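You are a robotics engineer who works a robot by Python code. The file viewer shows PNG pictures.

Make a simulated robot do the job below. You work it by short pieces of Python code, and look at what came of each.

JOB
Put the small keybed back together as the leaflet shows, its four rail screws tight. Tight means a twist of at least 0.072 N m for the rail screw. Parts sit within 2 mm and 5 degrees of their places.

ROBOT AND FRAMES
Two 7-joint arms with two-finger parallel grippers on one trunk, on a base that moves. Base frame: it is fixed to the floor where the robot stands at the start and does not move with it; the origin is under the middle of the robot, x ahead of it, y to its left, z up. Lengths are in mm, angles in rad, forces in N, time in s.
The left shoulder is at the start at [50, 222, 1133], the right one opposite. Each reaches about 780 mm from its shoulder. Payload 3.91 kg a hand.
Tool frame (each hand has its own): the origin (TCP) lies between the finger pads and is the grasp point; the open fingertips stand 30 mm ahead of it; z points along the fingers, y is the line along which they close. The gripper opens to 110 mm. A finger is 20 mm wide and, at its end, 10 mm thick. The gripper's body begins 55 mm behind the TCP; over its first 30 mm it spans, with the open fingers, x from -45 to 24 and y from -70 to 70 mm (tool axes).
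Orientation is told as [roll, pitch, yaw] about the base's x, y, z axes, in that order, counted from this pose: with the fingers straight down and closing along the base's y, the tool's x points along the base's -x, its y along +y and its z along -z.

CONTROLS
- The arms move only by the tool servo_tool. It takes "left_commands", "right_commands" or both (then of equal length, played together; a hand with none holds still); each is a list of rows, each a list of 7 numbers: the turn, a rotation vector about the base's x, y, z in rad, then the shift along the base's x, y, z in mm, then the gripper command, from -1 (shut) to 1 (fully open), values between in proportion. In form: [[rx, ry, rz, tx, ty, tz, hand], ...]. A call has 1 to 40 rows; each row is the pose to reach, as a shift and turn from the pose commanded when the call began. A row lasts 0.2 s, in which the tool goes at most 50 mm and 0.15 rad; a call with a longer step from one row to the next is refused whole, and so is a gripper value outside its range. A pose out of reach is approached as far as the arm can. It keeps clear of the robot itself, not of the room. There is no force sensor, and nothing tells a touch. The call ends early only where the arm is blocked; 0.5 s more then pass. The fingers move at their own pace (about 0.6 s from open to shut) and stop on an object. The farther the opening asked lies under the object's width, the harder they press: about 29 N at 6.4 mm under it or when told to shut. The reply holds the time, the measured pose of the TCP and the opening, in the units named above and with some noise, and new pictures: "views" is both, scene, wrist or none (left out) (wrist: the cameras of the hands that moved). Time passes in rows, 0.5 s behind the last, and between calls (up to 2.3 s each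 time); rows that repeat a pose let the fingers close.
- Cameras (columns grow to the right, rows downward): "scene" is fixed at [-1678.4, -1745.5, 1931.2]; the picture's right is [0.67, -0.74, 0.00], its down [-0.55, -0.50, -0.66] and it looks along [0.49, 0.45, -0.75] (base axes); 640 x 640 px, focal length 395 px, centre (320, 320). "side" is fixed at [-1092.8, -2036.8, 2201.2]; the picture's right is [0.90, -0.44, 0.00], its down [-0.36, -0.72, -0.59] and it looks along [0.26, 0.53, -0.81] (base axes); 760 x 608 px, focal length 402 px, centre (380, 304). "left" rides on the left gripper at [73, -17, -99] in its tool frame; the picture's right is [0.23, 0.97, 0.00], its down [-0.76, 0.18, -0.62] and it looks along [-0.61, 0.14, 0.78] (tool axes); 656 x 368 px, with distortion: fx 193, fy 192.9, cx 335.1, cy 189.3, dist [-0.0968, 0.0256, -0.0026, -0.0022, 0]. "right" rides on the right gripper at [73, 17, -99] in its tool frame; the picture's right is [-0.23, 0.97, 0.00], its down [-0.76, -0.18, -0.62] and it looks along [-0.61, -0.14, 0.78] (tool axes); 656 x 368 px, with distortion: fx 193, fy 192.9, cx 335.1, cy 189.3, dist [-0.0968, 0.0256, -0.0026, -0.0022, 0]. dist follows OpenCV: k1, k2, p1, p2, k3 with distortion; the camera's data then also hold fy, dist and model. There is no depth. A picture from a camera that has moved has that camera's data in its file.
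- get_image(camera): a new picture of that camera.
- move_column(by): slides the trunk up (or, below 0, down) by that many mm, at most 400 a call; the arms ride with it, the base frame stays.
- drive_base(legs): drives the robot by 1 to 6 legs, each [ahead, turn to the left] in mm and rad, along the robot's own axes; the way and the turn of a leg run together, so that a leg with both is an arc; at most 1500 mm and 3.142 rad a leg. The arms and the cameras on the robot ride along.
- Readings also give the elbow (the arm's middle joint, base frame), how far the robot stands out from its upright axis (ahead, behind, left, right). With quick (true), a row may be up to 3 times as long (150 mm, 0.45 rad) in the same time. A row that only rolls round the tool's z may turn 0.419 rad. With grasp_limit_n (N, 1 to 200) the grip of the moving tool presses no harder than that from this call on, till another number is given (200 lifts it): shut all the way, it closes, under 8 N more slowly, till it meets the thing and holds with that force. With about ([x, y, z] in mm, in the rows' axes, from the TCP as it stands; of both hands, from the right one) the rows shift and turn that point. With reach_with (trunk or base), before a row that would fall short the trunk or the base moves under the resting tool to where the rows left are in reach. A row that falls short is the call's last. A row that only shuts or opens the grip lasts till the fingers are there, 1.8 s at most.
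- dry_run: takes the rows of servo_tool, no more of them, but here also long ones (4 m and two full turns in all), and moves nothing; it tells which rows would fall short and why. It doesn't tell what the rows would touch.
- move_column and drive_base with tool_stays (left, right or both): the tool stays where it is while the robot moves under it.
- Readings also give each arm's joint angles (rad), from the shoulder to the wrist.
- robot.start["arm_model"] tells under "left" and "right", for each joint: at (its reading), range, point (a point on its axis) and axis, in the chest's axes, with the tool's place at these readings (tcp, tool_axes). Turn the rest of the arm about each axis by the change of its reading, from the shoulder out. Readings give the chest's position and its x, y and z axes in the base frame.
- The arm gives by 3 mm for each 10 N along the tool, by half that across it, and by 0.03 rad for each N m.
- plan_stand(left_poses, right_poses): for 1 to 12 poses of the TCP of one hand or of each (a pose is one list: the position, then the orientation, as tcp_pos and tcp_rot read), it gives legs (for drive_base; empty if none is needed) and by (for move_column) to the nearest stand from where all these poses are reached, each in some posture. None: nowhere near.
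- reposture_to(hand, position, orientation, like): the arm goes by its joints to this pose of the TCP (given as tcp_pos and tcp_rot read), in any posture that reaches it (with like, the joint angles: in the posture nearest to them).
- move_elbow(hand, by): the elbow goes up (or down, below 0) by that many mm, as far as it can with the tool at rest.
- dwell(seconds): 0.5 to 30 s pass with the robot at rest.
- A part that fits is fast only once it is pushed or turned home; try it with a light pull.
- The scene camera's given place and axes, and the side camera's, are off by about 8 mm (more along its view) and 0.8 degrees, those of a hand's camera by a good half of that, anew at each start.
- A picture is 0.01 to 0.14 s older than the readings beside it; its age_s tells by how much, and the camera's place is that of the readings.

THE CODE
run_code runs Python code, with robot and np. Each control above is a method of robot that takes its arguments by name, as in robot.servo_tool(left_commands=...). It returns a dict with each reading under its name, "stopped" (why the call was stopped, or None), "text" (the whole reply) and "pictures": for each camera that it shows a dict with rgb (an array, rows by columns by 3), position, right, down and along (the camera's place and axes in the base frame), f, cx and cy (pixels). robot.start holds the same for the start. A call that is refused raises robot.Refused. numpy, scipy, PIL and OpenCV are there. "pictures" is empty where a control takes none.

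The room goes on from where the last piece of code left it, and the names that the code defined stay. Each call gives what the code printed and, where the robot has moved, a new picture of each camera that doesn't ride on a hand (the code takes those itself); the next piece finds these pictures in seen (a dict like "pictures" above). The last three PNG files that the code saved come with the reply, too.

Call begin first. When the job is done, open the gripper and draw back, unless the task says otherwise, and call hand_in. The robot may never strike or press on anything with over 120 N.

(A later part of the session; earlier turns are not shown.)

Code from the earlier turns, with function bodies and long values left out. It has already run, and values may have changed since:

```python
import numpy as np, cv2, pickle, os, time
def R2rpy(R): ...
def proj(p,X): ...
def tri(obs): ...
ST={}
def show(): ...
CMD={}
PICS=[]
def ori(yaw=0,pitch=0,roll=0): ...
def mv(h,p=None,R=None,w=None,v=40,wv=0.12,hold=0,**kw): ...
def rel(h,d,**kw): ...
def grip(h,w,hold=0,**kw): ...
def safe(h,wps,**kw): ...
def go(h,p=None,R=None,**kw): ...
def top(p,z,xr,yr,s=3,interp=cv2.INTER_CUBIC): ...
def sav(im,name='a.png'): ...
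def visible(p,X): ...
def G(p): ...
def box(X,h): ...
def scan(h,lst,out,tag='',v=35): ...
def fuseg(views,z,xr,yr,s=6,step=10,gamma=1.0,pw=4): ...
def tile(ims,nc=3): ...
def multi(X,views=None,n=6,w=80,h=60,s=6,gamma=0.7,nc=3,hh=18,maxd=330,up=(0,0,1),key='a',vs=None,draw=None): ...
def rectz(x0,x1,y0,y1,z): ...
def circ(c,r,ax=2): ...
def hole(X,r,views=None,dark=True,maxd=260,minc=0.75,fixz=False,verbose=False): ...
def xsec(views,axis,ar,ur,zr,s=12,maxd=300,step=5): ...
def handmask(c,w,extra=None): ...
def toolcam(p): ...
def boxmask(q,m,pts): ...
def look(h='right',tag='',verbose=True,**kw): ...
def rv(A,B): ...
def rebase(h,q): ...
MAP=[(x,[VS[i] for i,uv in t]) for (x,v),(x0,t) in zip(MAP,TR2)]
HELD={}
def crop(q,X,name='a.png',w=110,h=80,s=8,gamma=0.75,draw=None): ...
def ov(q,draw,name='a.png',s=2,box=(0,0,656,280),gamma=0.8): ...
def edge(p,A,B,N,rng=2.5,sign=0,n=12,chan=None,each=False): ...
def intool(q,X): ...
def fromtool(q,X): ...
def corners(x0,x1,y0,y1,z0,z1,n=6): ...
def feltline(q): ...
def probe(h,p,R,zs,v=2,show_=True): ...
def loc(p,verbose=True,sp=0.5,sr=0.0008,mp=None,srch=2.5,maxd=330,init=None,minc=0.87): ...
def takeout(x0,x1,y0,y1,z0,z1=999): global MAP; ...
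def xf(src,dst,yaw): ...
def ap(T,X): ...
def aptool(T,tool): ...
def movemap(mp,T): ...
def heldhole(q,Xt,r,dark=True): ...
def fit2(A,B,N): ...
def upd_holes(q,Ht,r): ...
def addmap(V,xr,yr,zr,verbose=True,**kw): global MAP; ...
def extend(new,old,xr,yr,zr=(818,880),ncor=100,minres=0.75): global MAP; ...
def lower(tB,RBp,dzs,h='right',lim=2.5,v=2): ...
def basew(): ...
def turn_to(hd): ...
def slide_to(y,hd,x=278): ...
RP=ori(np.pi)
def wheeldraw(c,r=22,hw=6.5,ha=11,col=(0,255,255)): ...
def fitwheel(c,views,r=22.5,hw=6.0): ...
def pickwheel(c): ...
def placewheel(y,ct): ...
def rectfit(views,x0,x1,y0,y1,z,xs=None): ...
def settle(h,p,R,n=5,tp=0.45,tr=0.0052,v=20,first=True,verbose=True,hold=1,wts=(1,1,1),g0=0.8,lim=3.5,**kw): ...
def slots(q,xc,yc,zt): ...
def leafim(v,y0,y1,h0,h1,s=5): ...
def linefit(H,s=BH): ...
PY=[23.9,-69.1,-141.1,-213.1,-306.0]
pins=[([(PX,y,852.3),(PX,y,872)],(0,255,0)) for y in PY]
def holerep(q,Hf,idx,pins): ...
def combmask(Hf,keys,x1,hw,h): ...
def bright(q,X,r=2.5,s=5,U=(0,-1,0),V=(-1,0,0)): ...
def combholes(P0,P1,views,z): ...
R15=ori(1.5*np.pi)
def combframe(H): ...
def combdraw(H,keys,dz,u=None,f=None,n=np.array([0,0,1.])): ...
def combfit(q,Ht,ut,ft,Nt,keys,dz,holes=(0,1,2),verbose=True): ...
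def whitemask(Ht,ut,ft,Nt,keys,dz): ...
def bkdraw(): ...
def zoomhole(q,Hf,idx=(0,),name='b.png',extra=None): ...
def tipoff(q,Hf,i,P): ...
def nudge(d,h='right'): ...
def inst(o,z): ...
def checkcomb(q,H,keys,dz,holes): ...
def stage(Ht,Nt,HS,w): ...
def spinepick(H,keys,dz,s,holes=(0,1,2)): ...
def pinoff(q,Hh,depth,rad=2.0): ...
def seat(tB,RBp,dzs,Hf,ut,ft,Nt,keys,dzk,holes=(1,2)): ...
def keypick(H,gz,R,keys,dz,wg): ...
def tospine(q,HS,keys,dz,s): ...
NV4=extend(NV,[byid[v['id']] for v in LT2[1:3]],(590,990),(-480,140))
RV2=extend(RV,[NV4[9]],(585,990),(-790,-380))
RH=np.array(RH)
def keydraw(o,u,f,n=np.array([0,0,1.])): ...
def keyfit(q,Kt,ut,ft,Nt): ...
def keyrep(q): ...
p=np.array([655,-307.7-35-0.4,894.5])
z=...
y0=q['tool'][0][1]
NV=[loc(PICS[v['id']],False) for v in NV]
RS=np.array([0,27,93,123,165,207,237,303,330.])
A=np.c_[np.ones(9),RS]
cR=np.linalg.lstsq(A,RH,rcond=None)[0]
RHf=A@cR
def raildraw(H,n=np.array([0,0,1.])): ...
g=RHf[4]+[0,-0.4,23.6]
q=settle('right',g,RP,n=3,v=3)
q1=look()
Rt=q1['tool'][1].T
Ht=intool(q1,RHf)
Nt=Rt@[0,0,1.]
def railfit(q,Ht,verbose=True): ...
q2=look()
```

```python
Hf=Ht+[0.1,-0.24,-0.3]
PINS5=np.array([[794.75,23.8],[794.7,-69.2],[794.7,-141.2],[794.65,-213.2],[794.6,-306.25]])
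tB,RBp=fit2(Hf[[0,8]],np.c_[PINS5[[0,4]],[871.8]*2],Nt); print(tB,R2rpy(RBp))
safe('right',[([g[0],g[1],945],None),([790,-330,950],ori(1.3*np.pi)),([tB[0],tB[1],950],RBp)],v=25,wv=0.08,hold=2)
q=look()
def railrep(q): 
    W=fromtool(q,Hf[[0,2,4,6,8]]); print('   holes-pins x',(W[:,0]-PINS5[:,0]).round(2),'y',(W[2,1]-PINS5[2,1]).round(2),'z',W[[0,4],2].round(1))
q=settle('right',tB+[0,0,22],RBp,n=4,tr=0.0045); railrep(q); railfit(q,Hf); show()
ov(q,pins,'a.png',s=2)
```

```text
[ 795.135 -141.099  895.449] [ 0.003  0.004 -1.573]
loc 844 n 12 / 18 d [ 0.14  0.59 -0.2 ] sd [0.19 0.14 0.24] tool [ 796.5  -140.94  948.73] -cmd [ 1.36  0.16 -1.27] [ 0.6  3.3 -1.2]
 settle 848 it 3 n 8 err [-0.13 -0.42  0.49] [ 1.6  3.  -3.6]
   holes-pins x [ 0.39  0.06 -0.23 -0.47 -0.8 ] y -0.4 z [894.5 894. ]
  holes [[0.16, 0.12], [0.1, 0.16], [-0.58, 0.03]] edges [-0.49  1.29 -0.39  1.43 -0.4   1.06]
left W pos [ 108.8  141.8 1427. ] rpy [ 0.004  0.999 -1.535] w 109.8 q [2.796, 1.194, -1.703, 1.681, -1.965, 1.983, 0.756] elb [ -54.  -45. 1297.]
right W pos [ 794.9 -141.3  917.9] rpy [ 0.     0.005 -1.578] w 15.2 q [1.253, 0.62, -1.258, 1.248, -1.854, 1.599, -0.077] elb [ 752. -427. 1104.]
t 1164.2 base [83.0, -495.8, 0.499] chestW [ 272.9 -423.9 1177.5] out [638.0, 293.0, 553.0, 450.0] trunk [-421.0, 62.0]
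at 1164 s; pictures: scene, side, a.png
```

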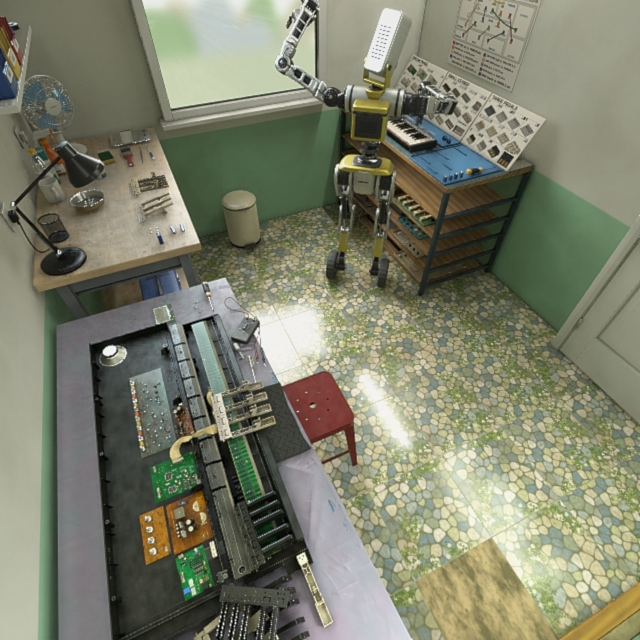

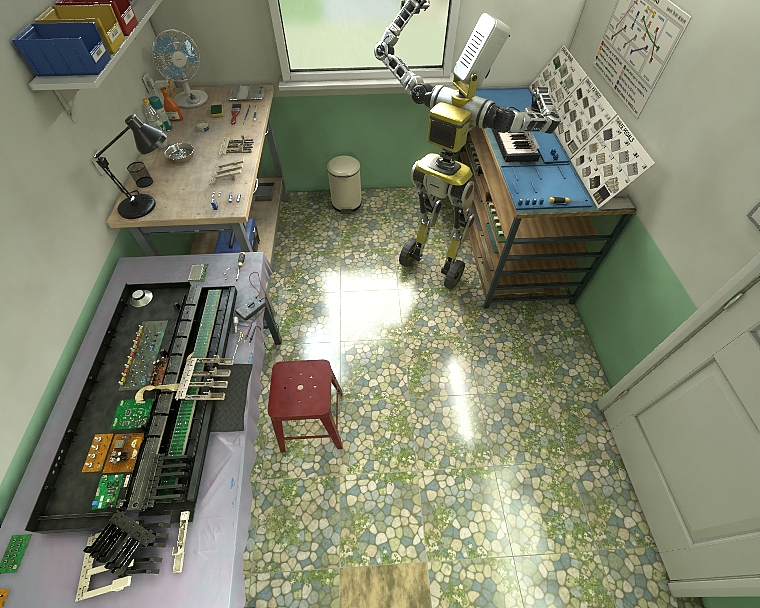

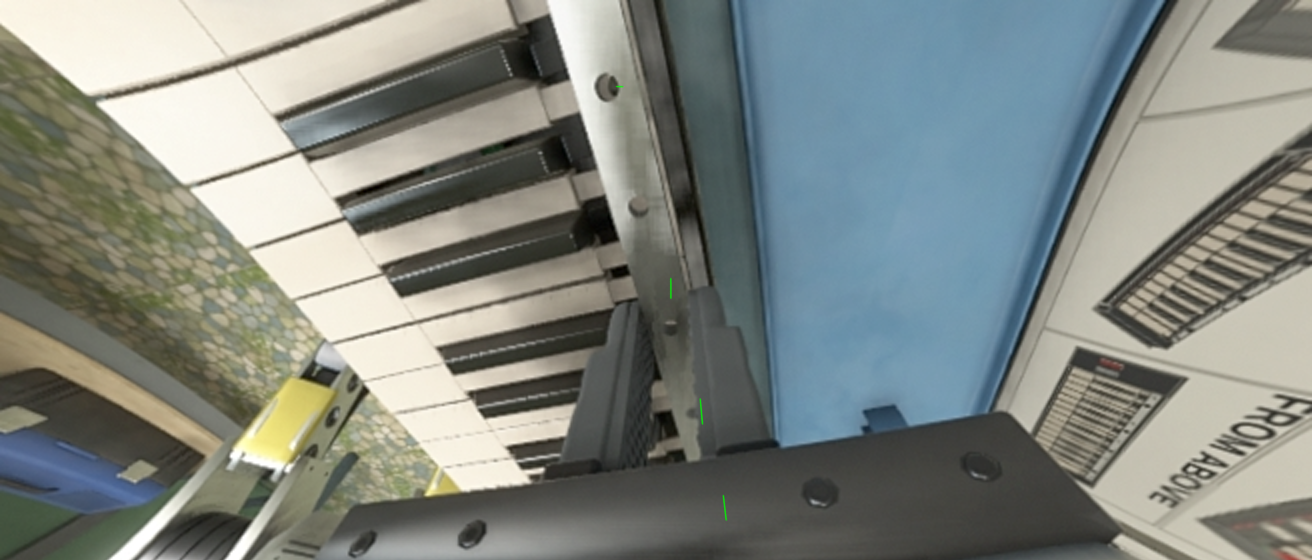

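```python
nudge([-0.2,-0.3,0])
for dz in (14,10,8,6):
    q=lower(tB,RBp,[dz]); railrep(q)
zoomhole(q,Hf,(2,3,4)); ov(q,[],'a.png',s=2)
```

```text
14 [-0.48 -0.43 14.64] 5 [ 1.9  2.7 -4. ] 15.2
   holes-pins x [ 0.12 -0.24 -0.57 -0.84 -1.21] y -0.41 z [886.8 886.1]
10 [-0.31 -0.42 10.15] 7 [ 1.2  2.7 -4. ] 15.2
   holes-pins x [ 0.28 -0.08 -0.4  -0.67 -1.03] y -0.41 z [882.2 881.8]
8 [-0.68  0.03  9.35] 5 [ 1.7  2.7 -4.5] 15.2
   holes-pins x [-0.   -0.41 -0.77 -1.07 -1.48] y 0.04 z [881.4 880.9]
6 [-1.18  0.09  5.88] 5 [ 1.4  3.7 -4.2] 15.2
   holes-pins x [-0.57 -0.96 -1.29 -1.57 -1.96] y 0.1 z [877.9 877.5]
at 1167 s; pictures: scene, side, b.png, a.png
```

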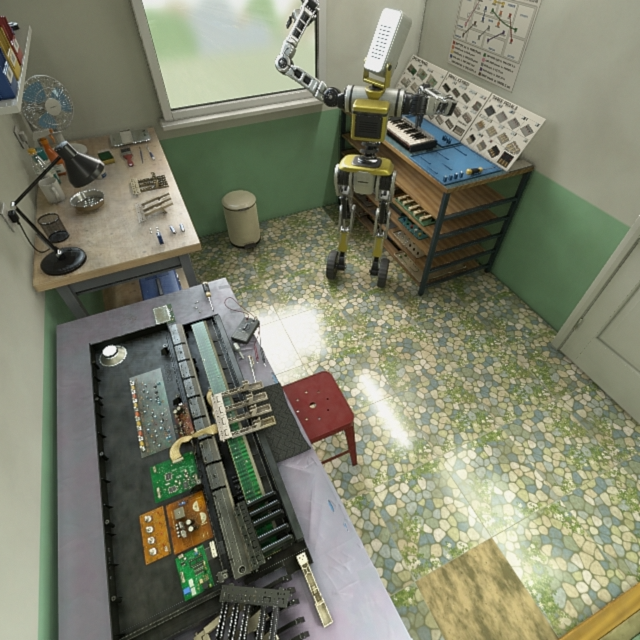

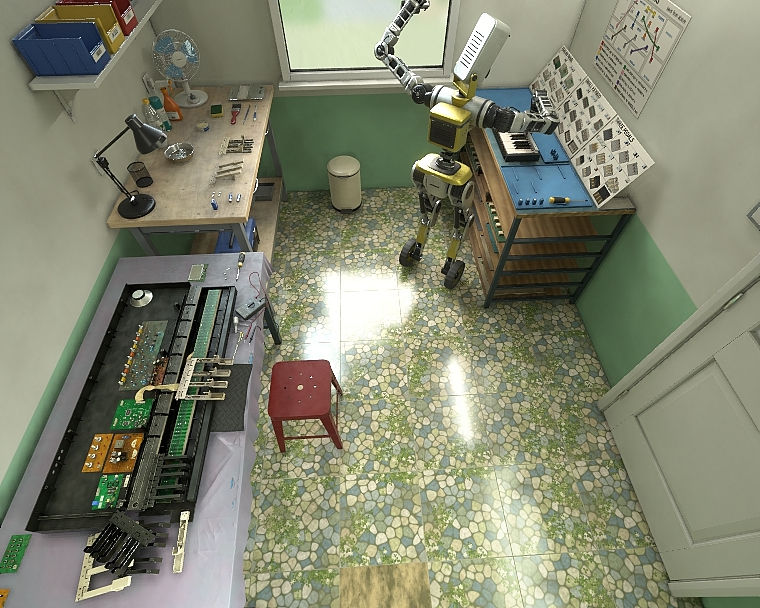

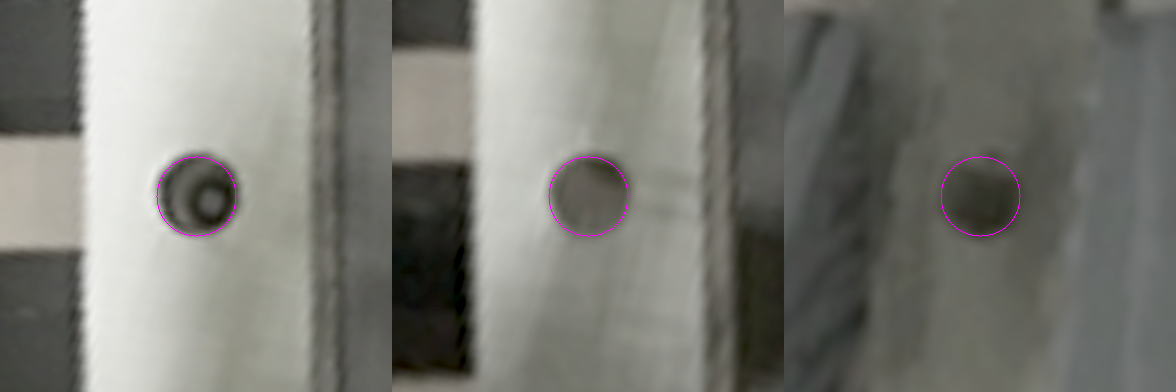

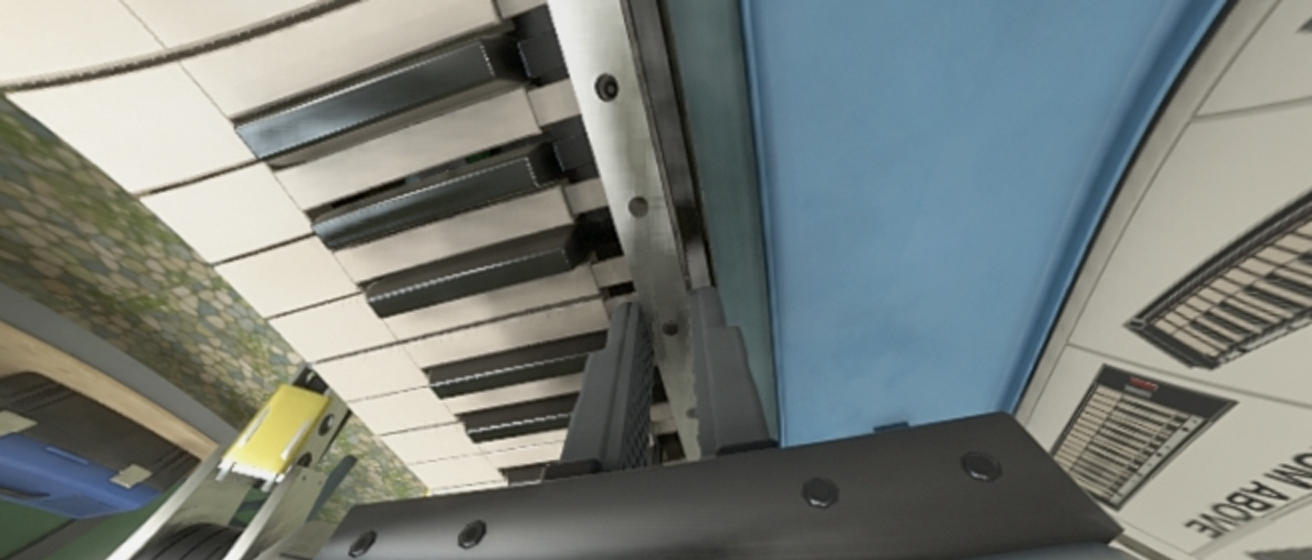

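```python
nudge([-0.7,0,0])
for dz in (5,3,1,0,-1,-2):
    q=lower(tB,RBp,[dz]); railrep(q); print('      ',(heldhole(q,Hf[3],2.65,True)[0]-Hf[3]).round(2))
    if q['tool'][0][2]-tB[2]-dz>1.6: break
zoomhole(q,Hf,(2,3,4)); ov(q,[],'a.png',s=2)
```

```text
5 [-0.19 -0.17  5.69] 6 [ 1.7  3.8 -3.8] 15.2
   holes-pins x [ 0.35  0.01 -0.3  -0.56 -0.91] y -0.16 z [877.8 877.2]
       [0.09 0.13 0.  ]
3 [-0.1   0.14  3.79] 5 [ 2.2  3.1 -1.9] 15.2
   holes-pins x [ 0.14 -0.03 -0.2  -0.32 -0.49] y 0.17 z [876.  875.2]
       [0.05 0.1  0.  ]
1 [-0.21 -0.77  1.87] 6 [ 1.   2.5 -3.3] 15.2
   holes-pins x [ 0.28 -0.02 -0.3  -0.52 -0.82] y -0.77 z [873.8 873.5]
       [0.12 0.08 0.  ]
0 [ 0.06 -0.34  0.96] 7 [ 1.8  2.9 -2.8] 15.2
   holes-pins x [ 0.45  0.2  -0.03 -0.22 -0.47] y -0.32 z [873.1 872.5]
       [0.09 0.09 0.  ]
-1 [-0.3  -0.53 -0.01] 7 [ 1.5  4.2 -2.7] 15.2
   holes-pins x [ 0.05 -0.2  -0.43 -0.6  -0.85] y -0.52 z [872.  871.5]
       [0.09 0.11 0.  ]
-2 [-0.26 -0.6  -0.33] 5 [-0.1  3.9 -2.7] 15.2
   holes-pins x [ 0.09 -0.15 -0.38 -0.55 -0.79] y -0.63 z [871.5 871.5]
       [0.07 0.09 0.  ]
at 1171 s; pictures: scene, side, b.png, a.png
```

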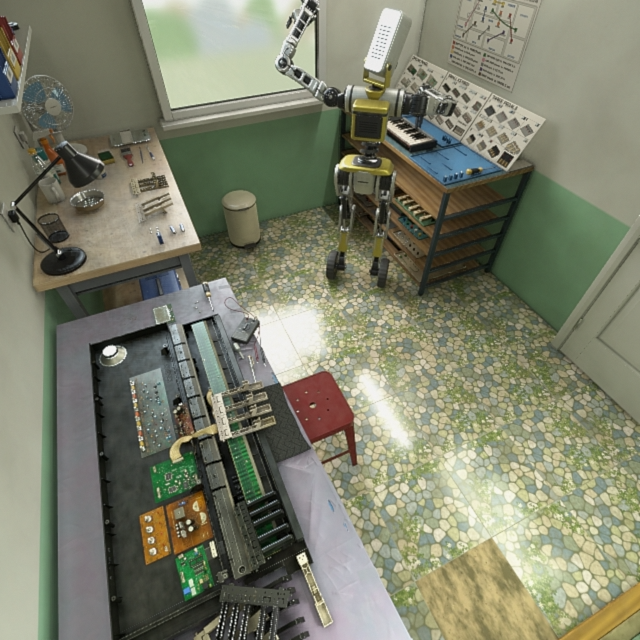

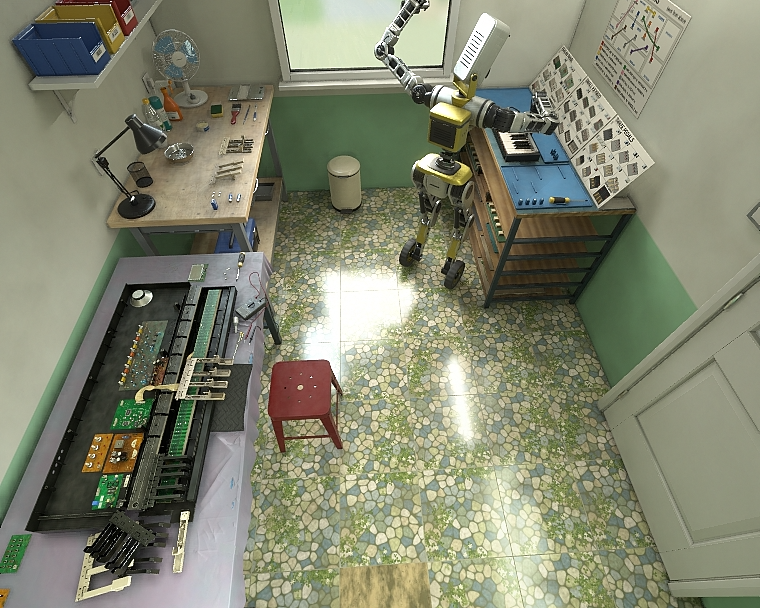

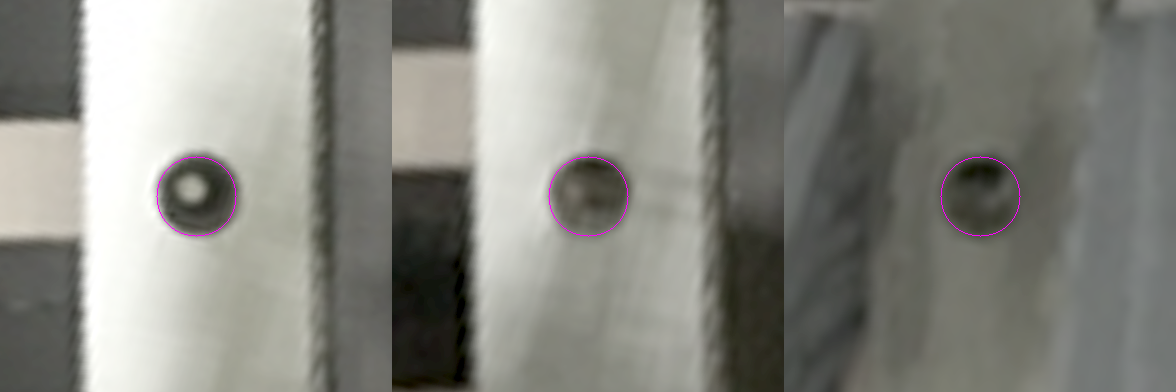

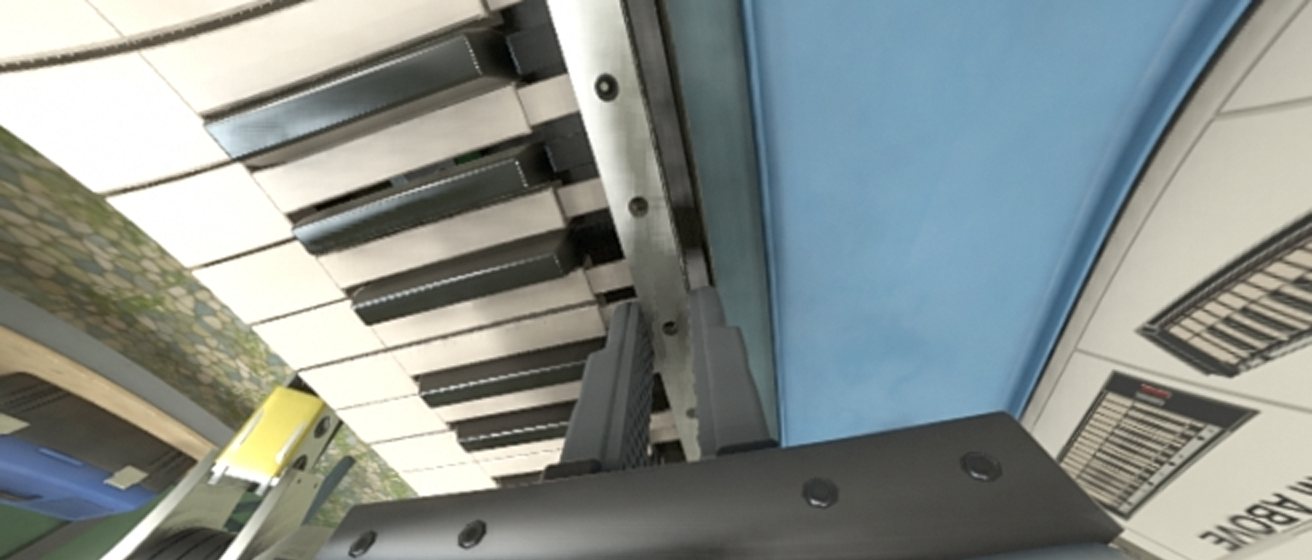

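```python
def pinrel(q):
    uv,c_,Y=bright(toolcam(q),Hf[2],r=2.2,U=(1,0,0),V=(0,1,0)); return (Y-heldhole(q,Hf[2],2.65,True)[0])[:2]
for k in range(4):
    mv('right',tB+[0,0.35*(k+1),-0.6],RBp,v=1,hold=1); q=look(verbose=False); e=pinrel(q); print(e.round(2),(q['tool'][0]-tB).round(2))
    if e[0]<0.25: break
mv('right',[*CMD['right'][0][:2],tB[2]-1.2],RBp,v=1,hold=1); q=look(verbose=False); print(pinrel(q).round(2),(q['tool'][0]-tB).round(2))
grip('right',22,hold=2); HELD['right']=None
rel('right',[0,0,22],v=6); rel('right',[0,0,35],v=20,hold=1)
takeout(783,806,-320,37,0); print(len(MAP))
grip('right',108)
NV=[]
scan('right',[([790,-170,935],R15),([790,-260,935],R15),([750,-260,940],ori(1.25*np.pi)),([745,-330,935],RP),([725,-262,925],RP),([725,-166,925],RP),([725,-82,925],RP),([700,-20,935],RP),([680,-150,935],RP)],NV,'rail')
NV=[loc(PICS[v['id']],False) for v in NV]; print([v['nloc'] for v in NV])
NV5=extend(NV,[NV4[5],NV4[6],NV4[10]],(590,990),(-480,140))
sav(fuseg(NV5,871.7,(740,830),(-340,60),s=3.6,step=20,gamma=0.9),'a.png')
SH=[]
for s in RS:
    r=hole([794.7,23.8-s,871.7],2.7,NV5,dark=True); print(s,None if r is None else (r[0].round(2),r[1:]))
```

```text
[-2.22 -2.19] [-1.11 -0.15  0.26]
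[-2.21 -2.2 ] [-0.37 -0.32 -0.11]
157
[13, 9, 20, 7, 11, 15, 16, 10, 13]
obs 259 rms px 0.09150324796388513 pose dev [0.252 0.296 0.406 0.272 0.354 0.217]
tracks 113 64 added 34 [28 23 33  7 21 35 37 16 26]
0.0 (array([794.85,  23.65, 871.93]), (2.88, 2, 0.0))
27.0 None
93.0 (array([794.48, -69.4 , 872.02]), (2.85, 2, 0.0))
123.0 (array([794.38, -99.44, 872.15]), (2.84, 3, 0.1))
165.0 (array([ 794.25, -141.4 ,  872.23]), (2.83, 3, 0.1))
207.0 (array([ 794.09, -183.38,  872.17]), (2.83, 5, 0.2))
237.0 (array([ 793.97, -213.31,  872.24]), (2.83, 6, 0.1))
303.0 (array([ 793.72, -279.2 ,  872.33]), (2.82, 4, 0.1))
330.0 (array([ 793.68, -306.11,  872.5 ]), (2.8, 3, 0.1))
at 1188 s; pictures: scene, side, a.png
```

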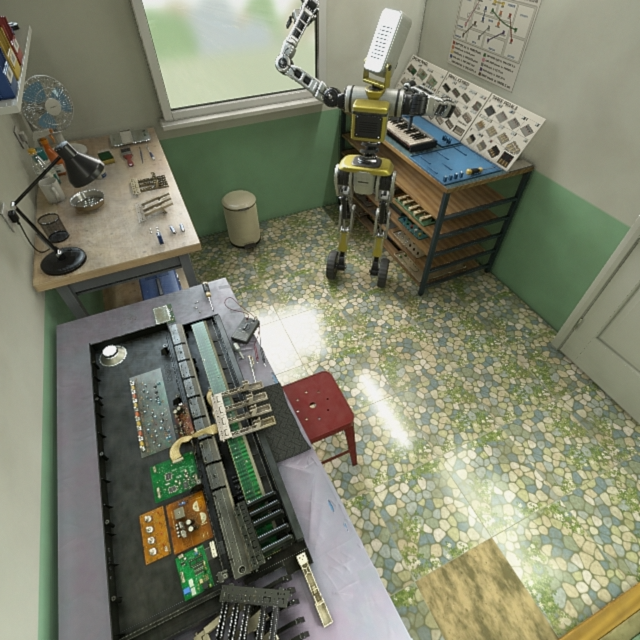

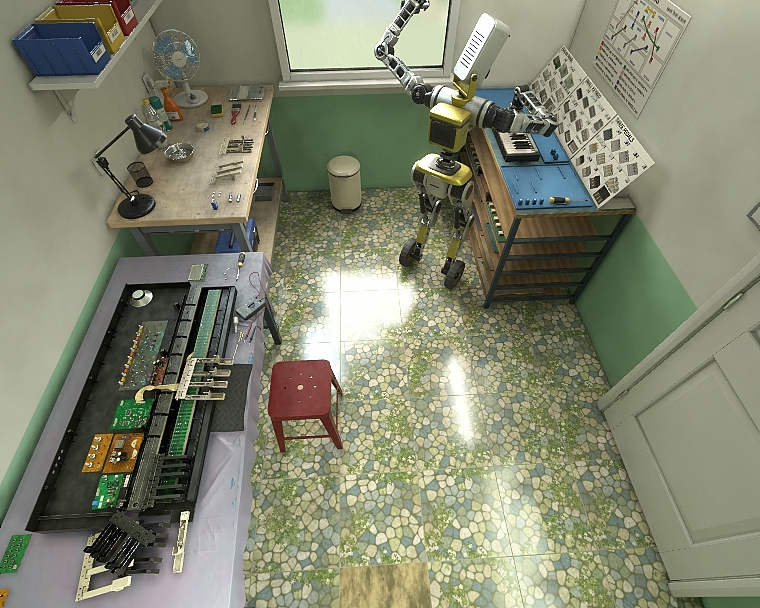

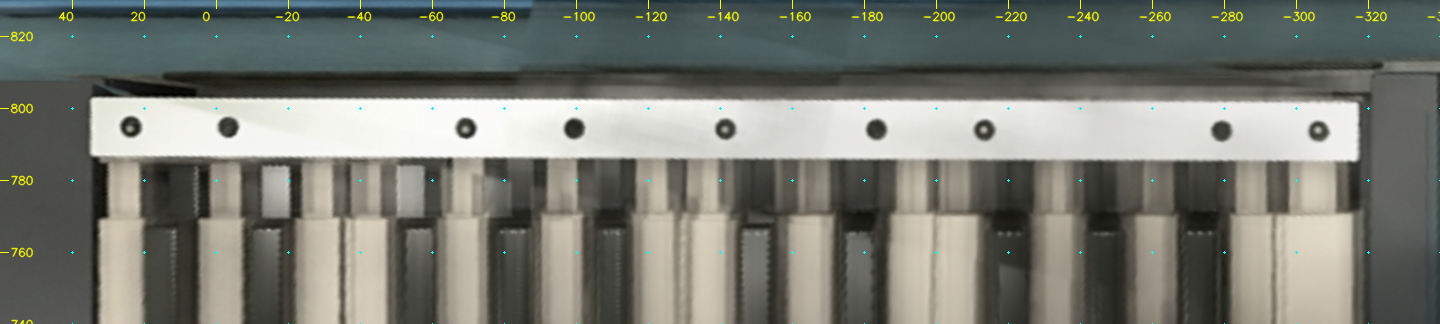

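```python
for y in PY:
    X=np.array([794.5,y,872.])
    for it in range(2):
        obs=[]
        for v in NV5:
            if visible(v,box(X,3)) and np.linalg.norm(v['position']-X)<230:
                uv,c_,Y=bright(v,X,r=1.4)
                if c_>12: obs.append((v,uv))
        if len(obs)>1: X,e=tri(obs)
    print(X.round(2),len(obs),np.abs(e).max())
ims=[]
for s in (27,123,207,303,0,93,237,330):
    X=np.array([794.85-1.2*s/330,23.6-s,872.1]); vs=[v for v in NV5 if visible(v,box(X,4))]
    v=min(vs,key=lambda v:np.linalg.norm((v['position']-X)[:2])); print(s,v['id'],(v['position']-X).round())
    im=top(v,872.1,(X[0]-10,X[0]+10),(X[1]-10,X[1]+10),16); im=(255*(im/255.)**0.5).astype(np.uint8)[:320,:320]; ims.append(im)
sav(tile(ims,4),'a.png')
```

```text
[794.31  23.94 871.99] 2 0.0
[794.14 -69.26 872.29] 2 0.0
[ 794.14 -141.21  872.31] 4 0.1
[ 794.05 -213.1   872.29] 6 0.2
[ 794.33 -305.81  871.34] 4 1.1
27 867 [ -1. -95. 147.]
123 867 [ -1.   1. 147.]
207 866 [ -1.   2. 148.]
303 865 [ -1.   0. 146.]
0 868 [-26. -61. 157.]
93 867 [ -1. -29. 147.]
237 863 [ 15.  -9. 163.]
330 865 [ -0.  27. 146.]
at 1188 s; pictures: a.png
```

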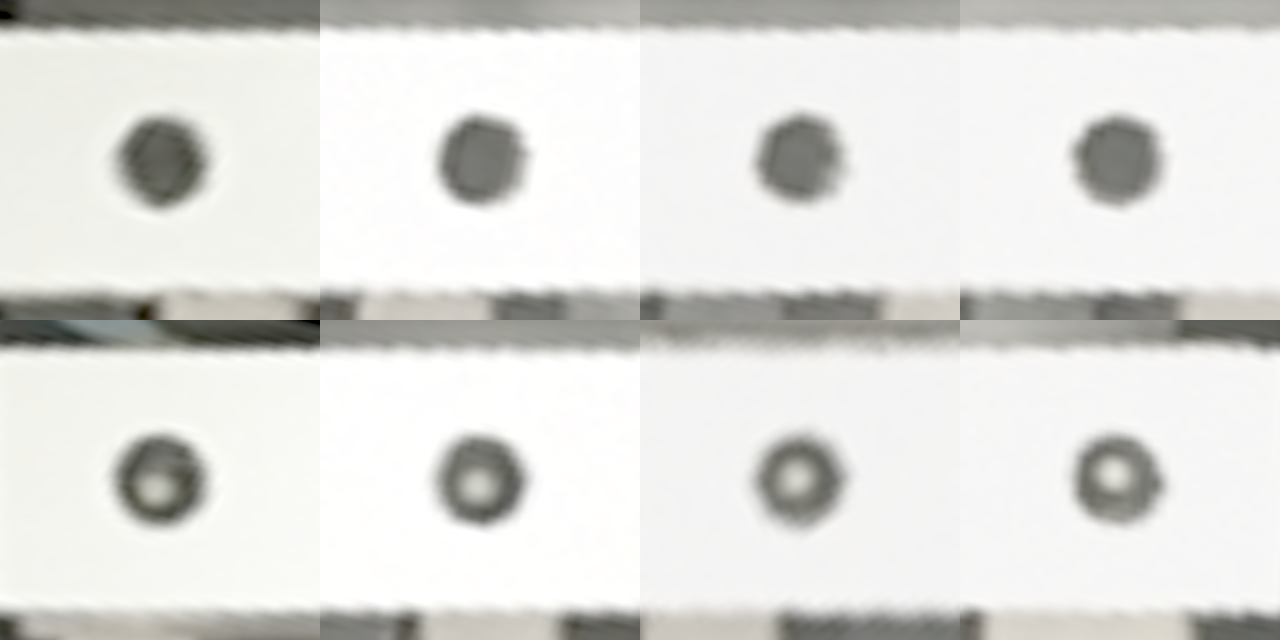

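```python
go('right',[720,-250,985],RP)
turn_to(0.15); print(basew())
SV=[]
scan('right',[([720,-690,930],RP),([740,-704,900],RP),([690,-704,900],RP),([640,-704,900],RP),([600,-690,900],RP),([640,-650,900],RP),([700,-640,895],RP),([680,-750,900],RP),([650,-720,900],ori(1.25*np.pi)),([660,-730,900],R15)],SV,'screws')
show()
SV=[loc(PICS[v['id']],False) for v in SV]; print([v['nloc'] for v in SV])
SV2=extend(SV,RV2[5:11],(585,990),(-790,-500),zr=(818,862))
print(multi([714.5,-704,848],SV2,n=6,w=44,h=40,s=10,gamma=0.8,key='a'))
sav(xsec(SV2,0,(709,720),(-722,-686),(835,860),s=22,step=2),'b.png')
```

```text
(np.float64(272.8783448894257), np.float64(-421.5512173987968), np.float64(0.16079785751706704))
left W pos [ 535.2  102.3 1426.9] rpy [ 0.006  0.997 -2.278] w 109.8 q [2.796, 1.183, -1.702, 1.665, -1.965, 1.984, 0.75] elb [ 291.   78. 1300.]
right W pos [ 660.3 -728.1  899.4] rpy [ 0.001  0.    -1.567] w 107.2 q [0.88, 1.457, -1.138, 2.093, -1.765, 1.386, -0.777] elb [ 448. -917. 1148.]
t 1203.8 base [81.7, -497.9, -0.244] chestW [ 272.3 -422.7 1172.4] out [409.0, 293.0, 552.0, 579.0] trunk [-418.0, 64.0]
[5, 3, 2, 0, 0, 4, 2, 2, 0, 0]
obs 96 rms px 0.10314553084540715 pose dev [0.223 0.179 0.405 0.339 0.356 0.142]
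tracks 39 23 added 13 [ 7  4  6  7  3  4  4  6 10 10]
[878, 872, 879, 876, 877, 870]
views [870, 871, 872, 873, 875, 876, 877, 878, 879] [ 0.    0.1   0.1   0.1  -0.27 -0.34  0.39 -0.16 -0.29]
at 1204 s; pictures: scene, side, a.png, b.png
```

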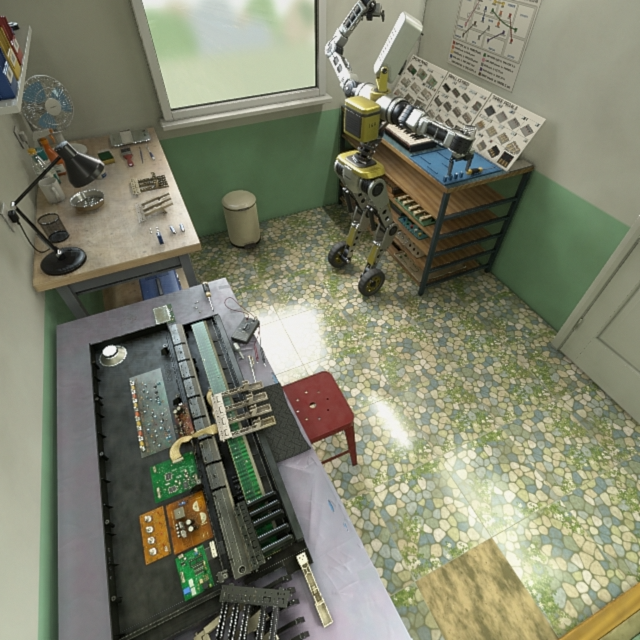

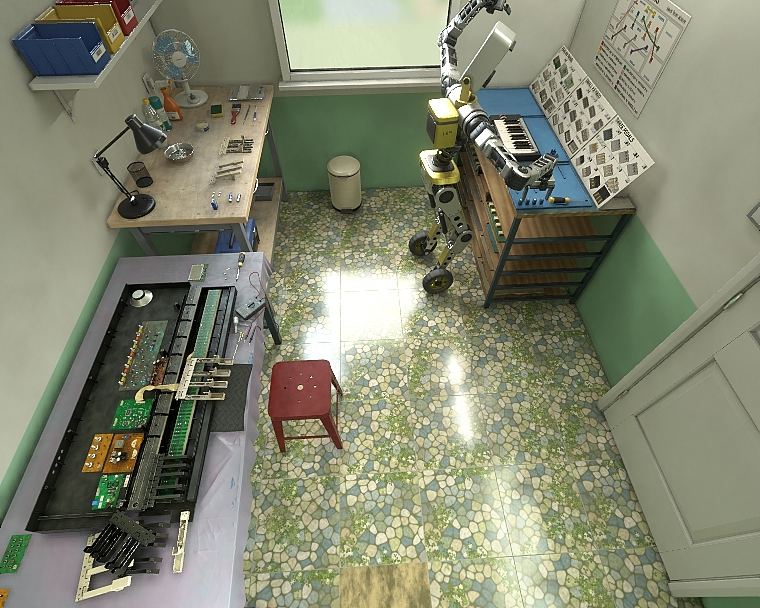

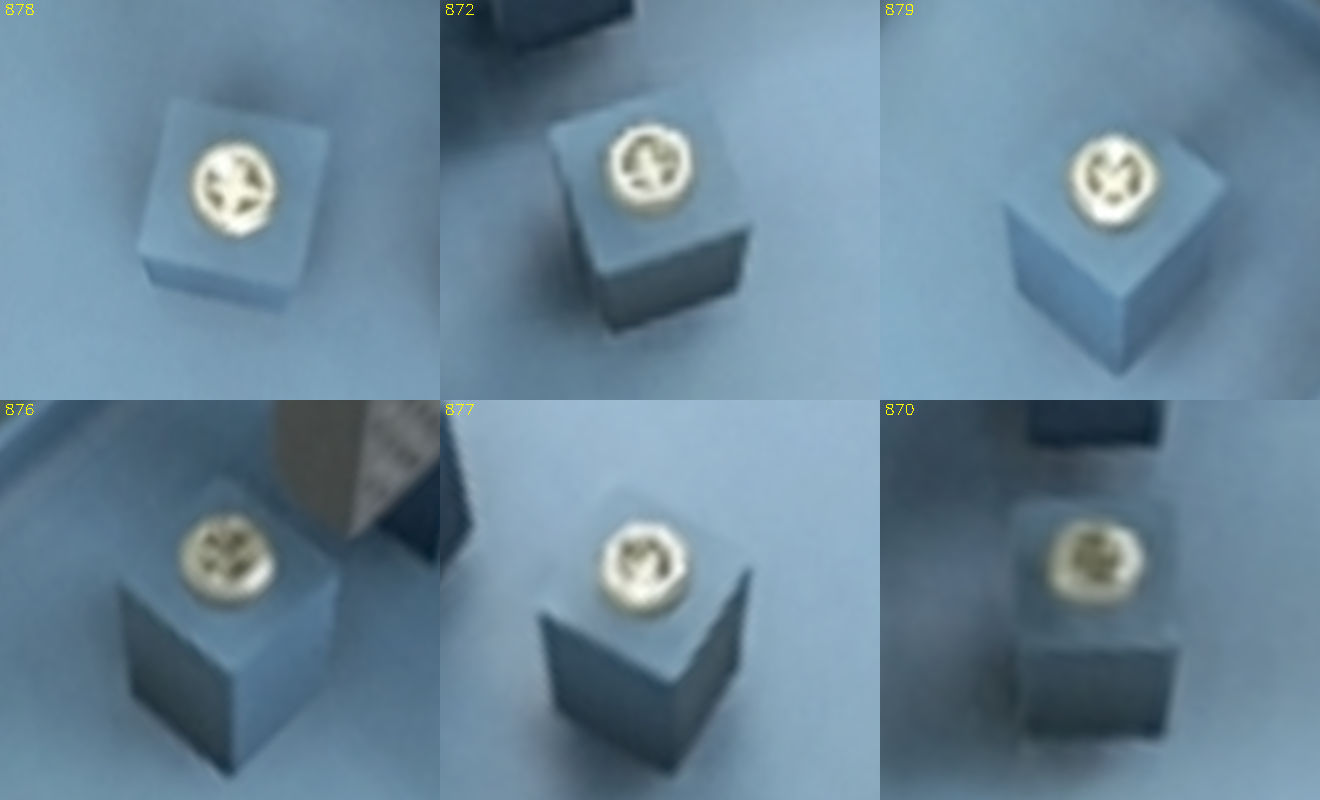

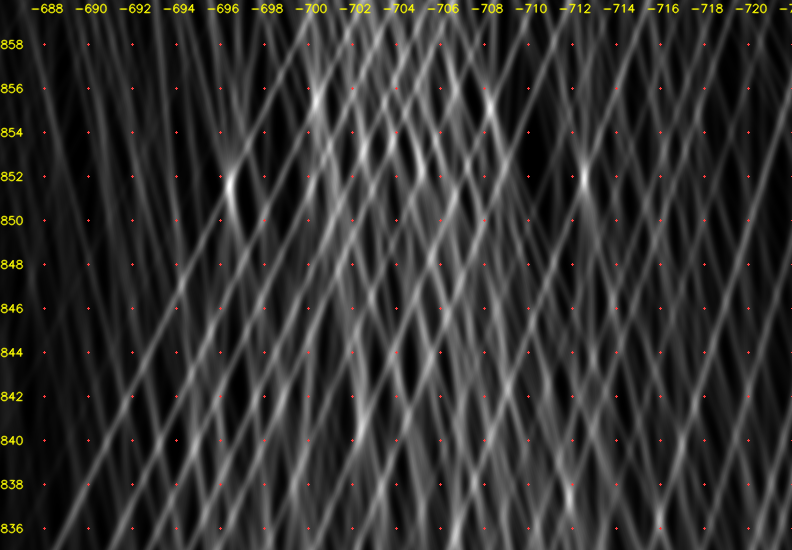

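```python
def headblob(q,X,r=4.65):
    im=top(q,X[2],(X[0]-9,X[0]+9),(X[1]-9,X[1]+9),8).astype(np.float32); c=im[...,0]-im[...,2]
    bg=np.median(c); m=np.clip((c-bg)/(np.percentile(c,93)-bg),0,1)>0.5
    n,lab,st,ce=cv2.connectedComponentsWithStats(m.astype(np.uint8)); k=1+np.argmax(st[1:,4])
    hull=cv2.convexHull(np.argwhere(lab==k)[:,::-1].astype(np.int32)); M=cv2.moments(hull)
    Y=np.array([X[0]+9-M['m01']/M['m00']/8,X[1]+9-M['m10']/M['m00']/8,X[2]]); return proj(q,Y),Y,np.sqrt(M['m00']/np.pi)/8
SC=[]
for x in (713.5,675,637,598.5):
    X=np.array([x,-704.5,853.3])
    for it in range(3):
        obs=[];rs=[]
        for v in SV2:
            if visible(v,box(X,7)) and np.linalg.norm(v['position']-X)<215:
                uv,Y,r=headblob(v,X); obs.append((v,uv)); rs.append(r)
        X,e=tri(obs)
    print(X.round(2),len(obs),np.abs(e).max(),np.round(rs,1)); SC.append(X)
S=SC[0]; g=np.array([S[0],S[1]-0.4,882.2])
safe('right',[([g[0],g[1],910],RP)],w=14,v=25,hold=4)
q=settle('right',g+[0,0,10],RP,n=3); print(headblob(q,S)[1:],ST['right_width'])
ov(q,[(circ([S[0],S[1],z],4.65),(255,0,255)) for z in(851.8,854)],'a.png',s=8,box=(270,90,410,200))
```

```text
[ 713.22 -704.67  854.47] 7 0.6 [4.4 4.5 4.4 4.5 4.6 4.4 4.5]
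[ 677.14 -704.62  854.31] 9 0.4 [4.5 4.7 4.7 4.4 4.4 4.5 4.8 4.3 4.3]
[ 641.27 -704.69  854.8 ] 6 0.4 [4.5 4.3 4.3 4.6 4.3 4.5]
[ 618.22 -700.24  886.14] 4 10.1 [6.1 3.5 5.8 3.6]
 settle 881 it 1 n 4 err [-0.15  0.13 -0.03] [1.2 1.4 2.2]
(array([ 714.106, -704.519,  854.465]), np.float64(4.431504022332418)) 14.4
at 1209 s; pictures: scene, side, a.png
```

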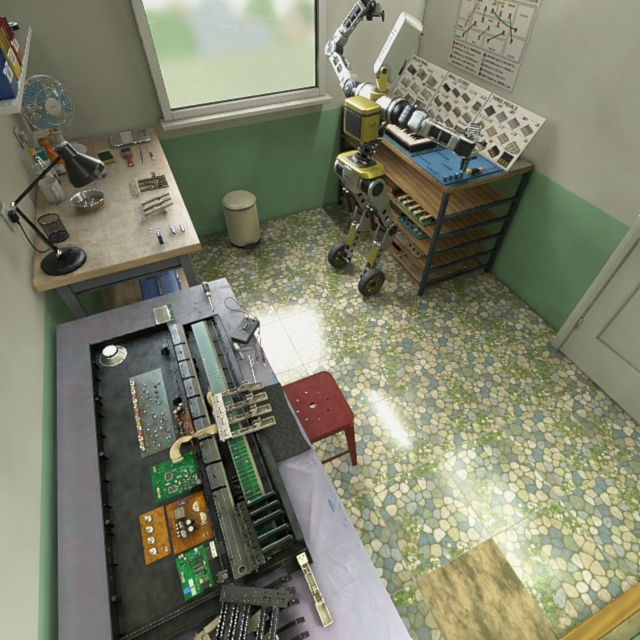

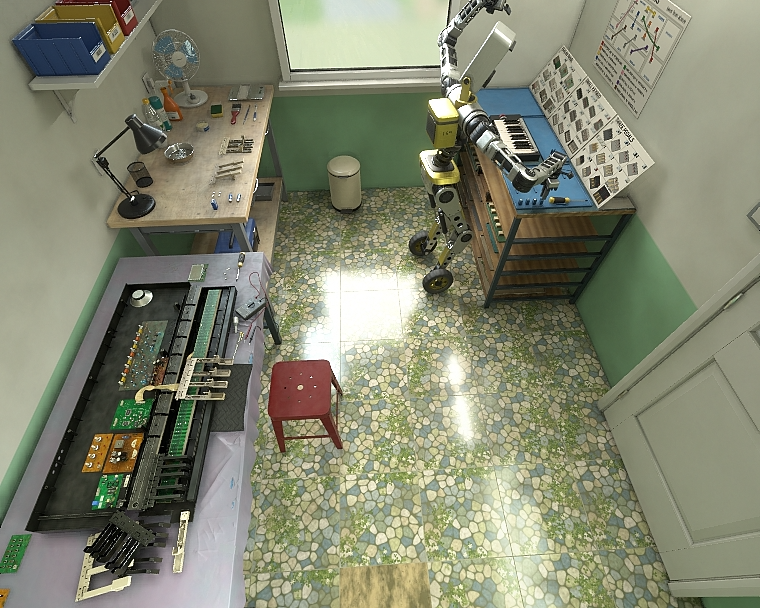

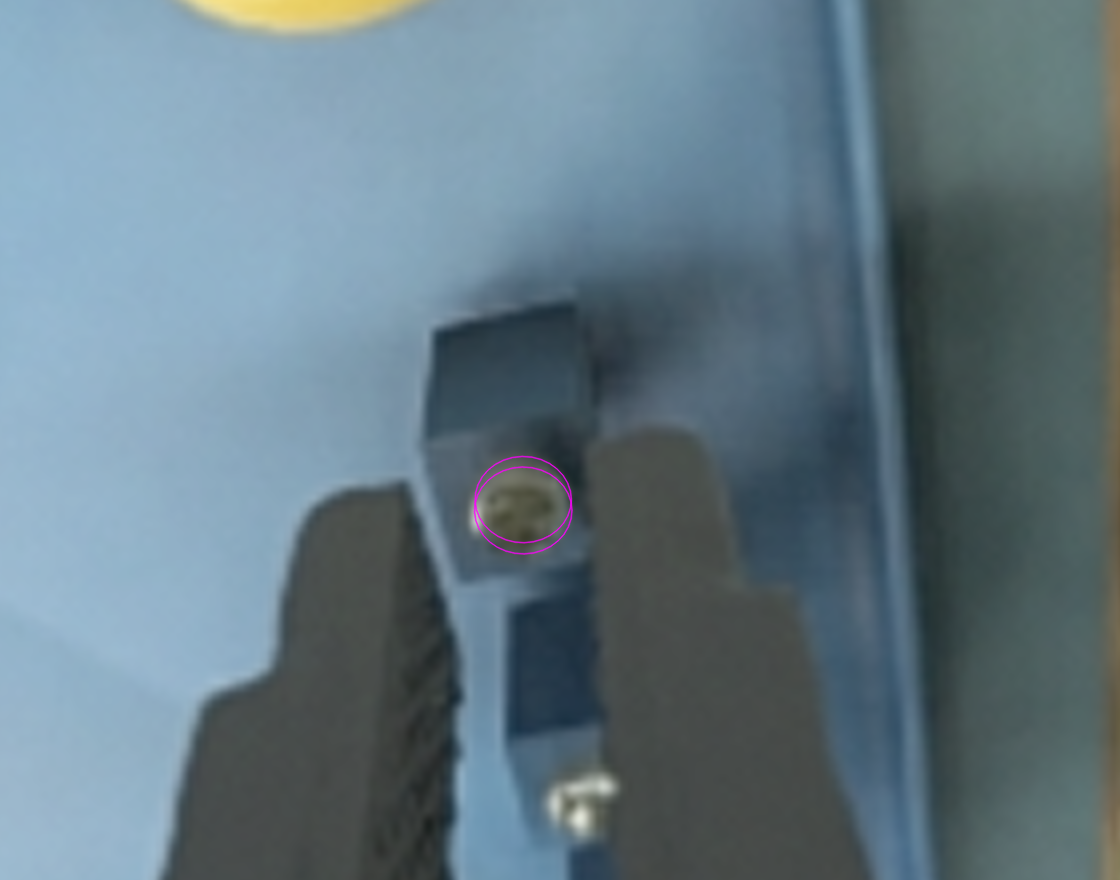

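```python
SC=[np.array([713.2-36*i,-704.65,854.4]) for i in range(4)]
grip('right',18,hold=1); print(grip('right',12,hold=2))
q=settle('right',g+[0,0,5],RP,n=3,v=3)
q=probe('right',g[:2],RP,[885,883.5,882.5,881.5,880.5,879.5])
print(q['tool'][0].round(2))
ov(q,[(circ([S[0],S[1],z],4.65),(255,0,255)) for z in(851.8,854)],'a.png',s=8,box=(270,90,410,200))
```

```text
12.3
 settle 883 it 1 n 4 err [-0.08 -0.12  0.21] [1.5 1.6 4. ]
probe [ 713.2 -705.1] 885.0>885.4(4) 883.5>882.2(4) 882.5>882.2(3) 881.5>882.2(3) 880.5>882.2(4) 879.5>882.2(4)
[ 713.33 -704.78  882.24]
at 1215 s; pictures: scene, side, a.png
```

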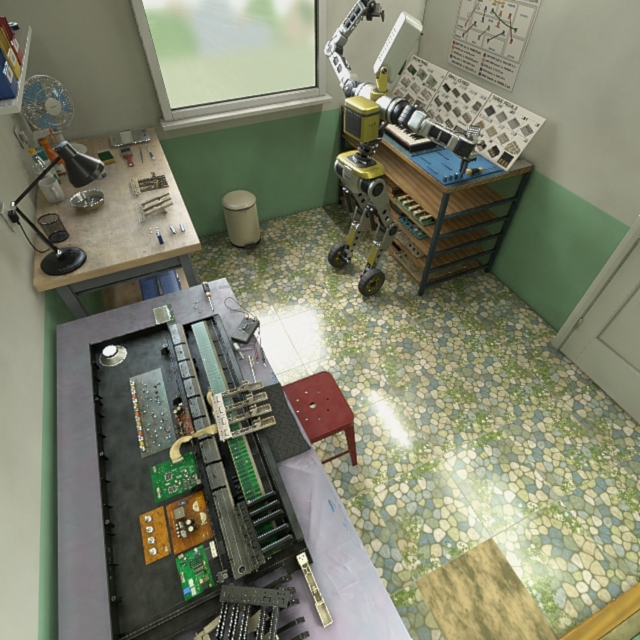

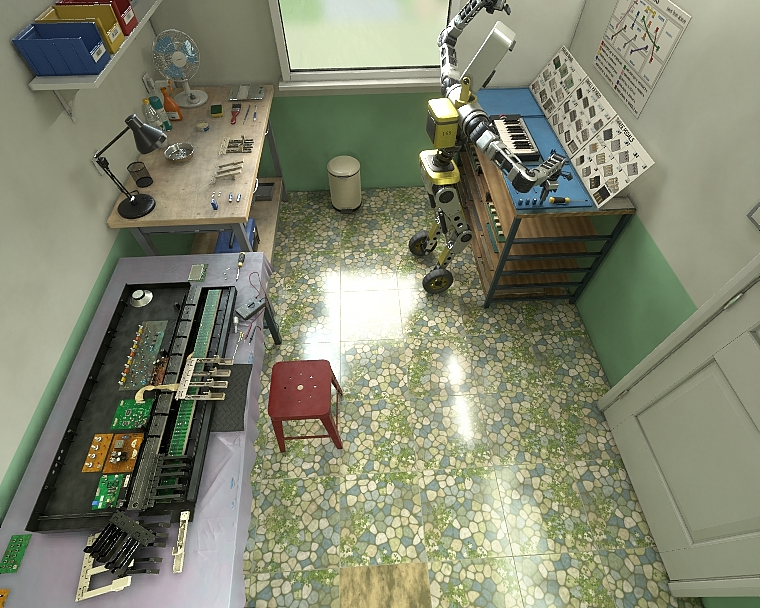

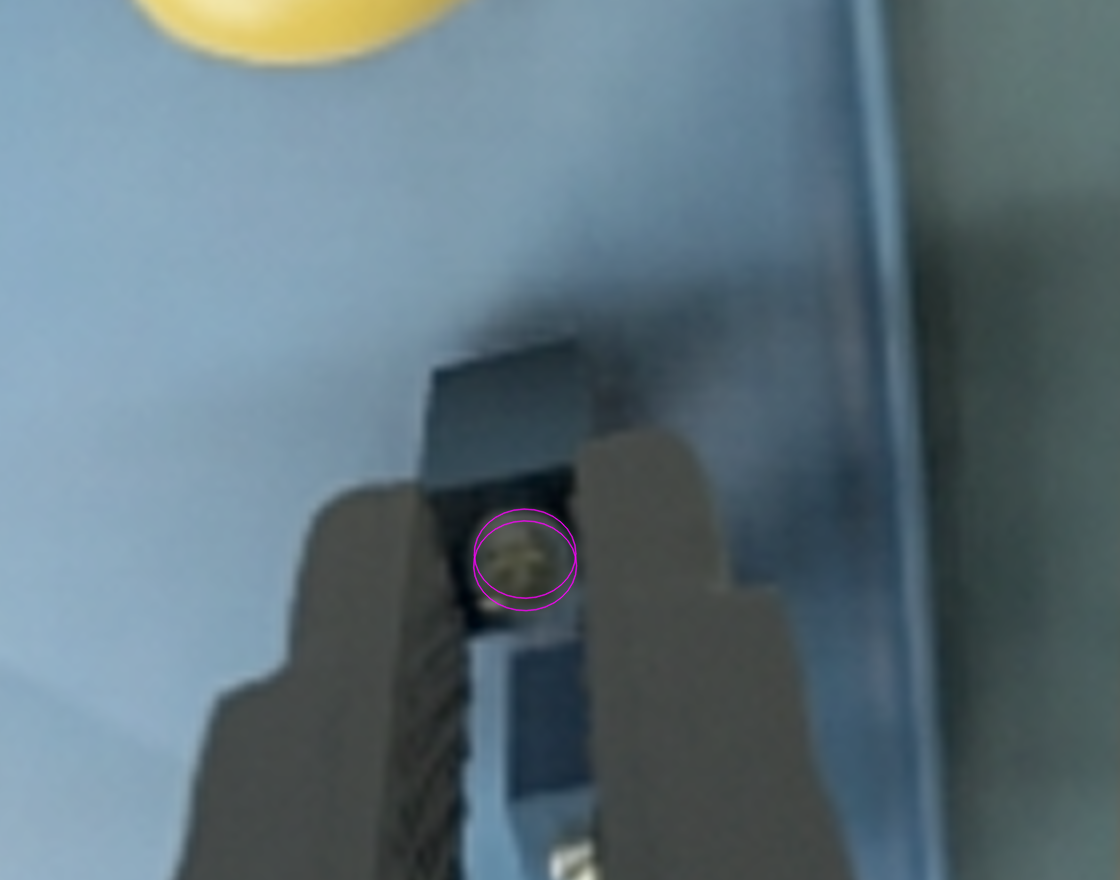

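```python
mv('right',[g[0],g[1],883.0],RP,v=2,hold=1); q=look()
print('w',grip('right',0,hold=4,grasp_limit_n=25))
q1=look(); St=intool(q1,[S[0],S[1],852.2]); print(St)
takeout(703,724,-716,-694,852)
HELD['right']=[corners(-6,6,-6,5,24,60)]
for dz in (5,14,26,40):
    mv('right',[g[0],g[1],883+dz],RP,v=3,hold=1); q=look(); print(ST['right_width'])
def scrdraw(St,L=25): return [(circ(St,4.65),(255,0,255)),(circ(St+[0,0,L],2.5),(0,255,0)),([St,St+[0,0,L]],(0,255,255))]
ov(toolcam(q),[],'a.png',s=9,box=(280,90,390,190)); ov(toolcam(q),scrdraw(St),'b.png',s=9,box=(280,90,390,190))
```

```text
loc 890 n 3 / 7 d [ 0.64 -0.05 -0.18] sd [0.08 0.12 0.39] tool [ 713.38 -704.66  881.89] -cmd [ 0.16  0.41 -1.11] [-0.1  1.2  3.1]
w 8.3
loc 891 n 3 / 6 d [ 0.67 -0.23 -0.04] sd [0.08 0.12 0.45] tool [ 713.27 -704.89  882.23] -cmd [ 0.05  0.18 -0.77] [0.2 1.  3.1]
[-0.021 -0.216 30.027]
loc 892 n 3 / 5 d [0.12 0.4  0.05] sd [0.09 0.12 0.45] tool [ 713.07 -704.92  887.09] -cmd [-0.14  0.15 -0.91] [0.6 1.5 2.4]
8.3
loc 893 n 3 / 6 d [ 1.   -0.21 -0.6 ] sd [0.09 0.13 0.38] tool [ 713.83 -705.17  896.86] -cmd [ 0.61 -0.1  -0.14] [2.4 1.5 3.2]
8.3
loc 894 n 4 / 7 d [-0.4  -0.15 -0.31] sd [0.1  0.12 0.33] tool [ 713.63 -704.93  908.35] -cmd [ 0.41  0.14 -0.65] [-1.7  1.3  3.5]
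8.3
loc 895 n 4 / 7 d [ 0.72  0.66 -0.3 ] sd [0.13 0.16 0.35] tool [ 713.76 -705.12  921.74] -cmd [ 0.55 -0.06 -1.26] [-2.3  2.2  2.9]
8.3
at 1223 s; pictures: scene, side, a.png, b.png
```

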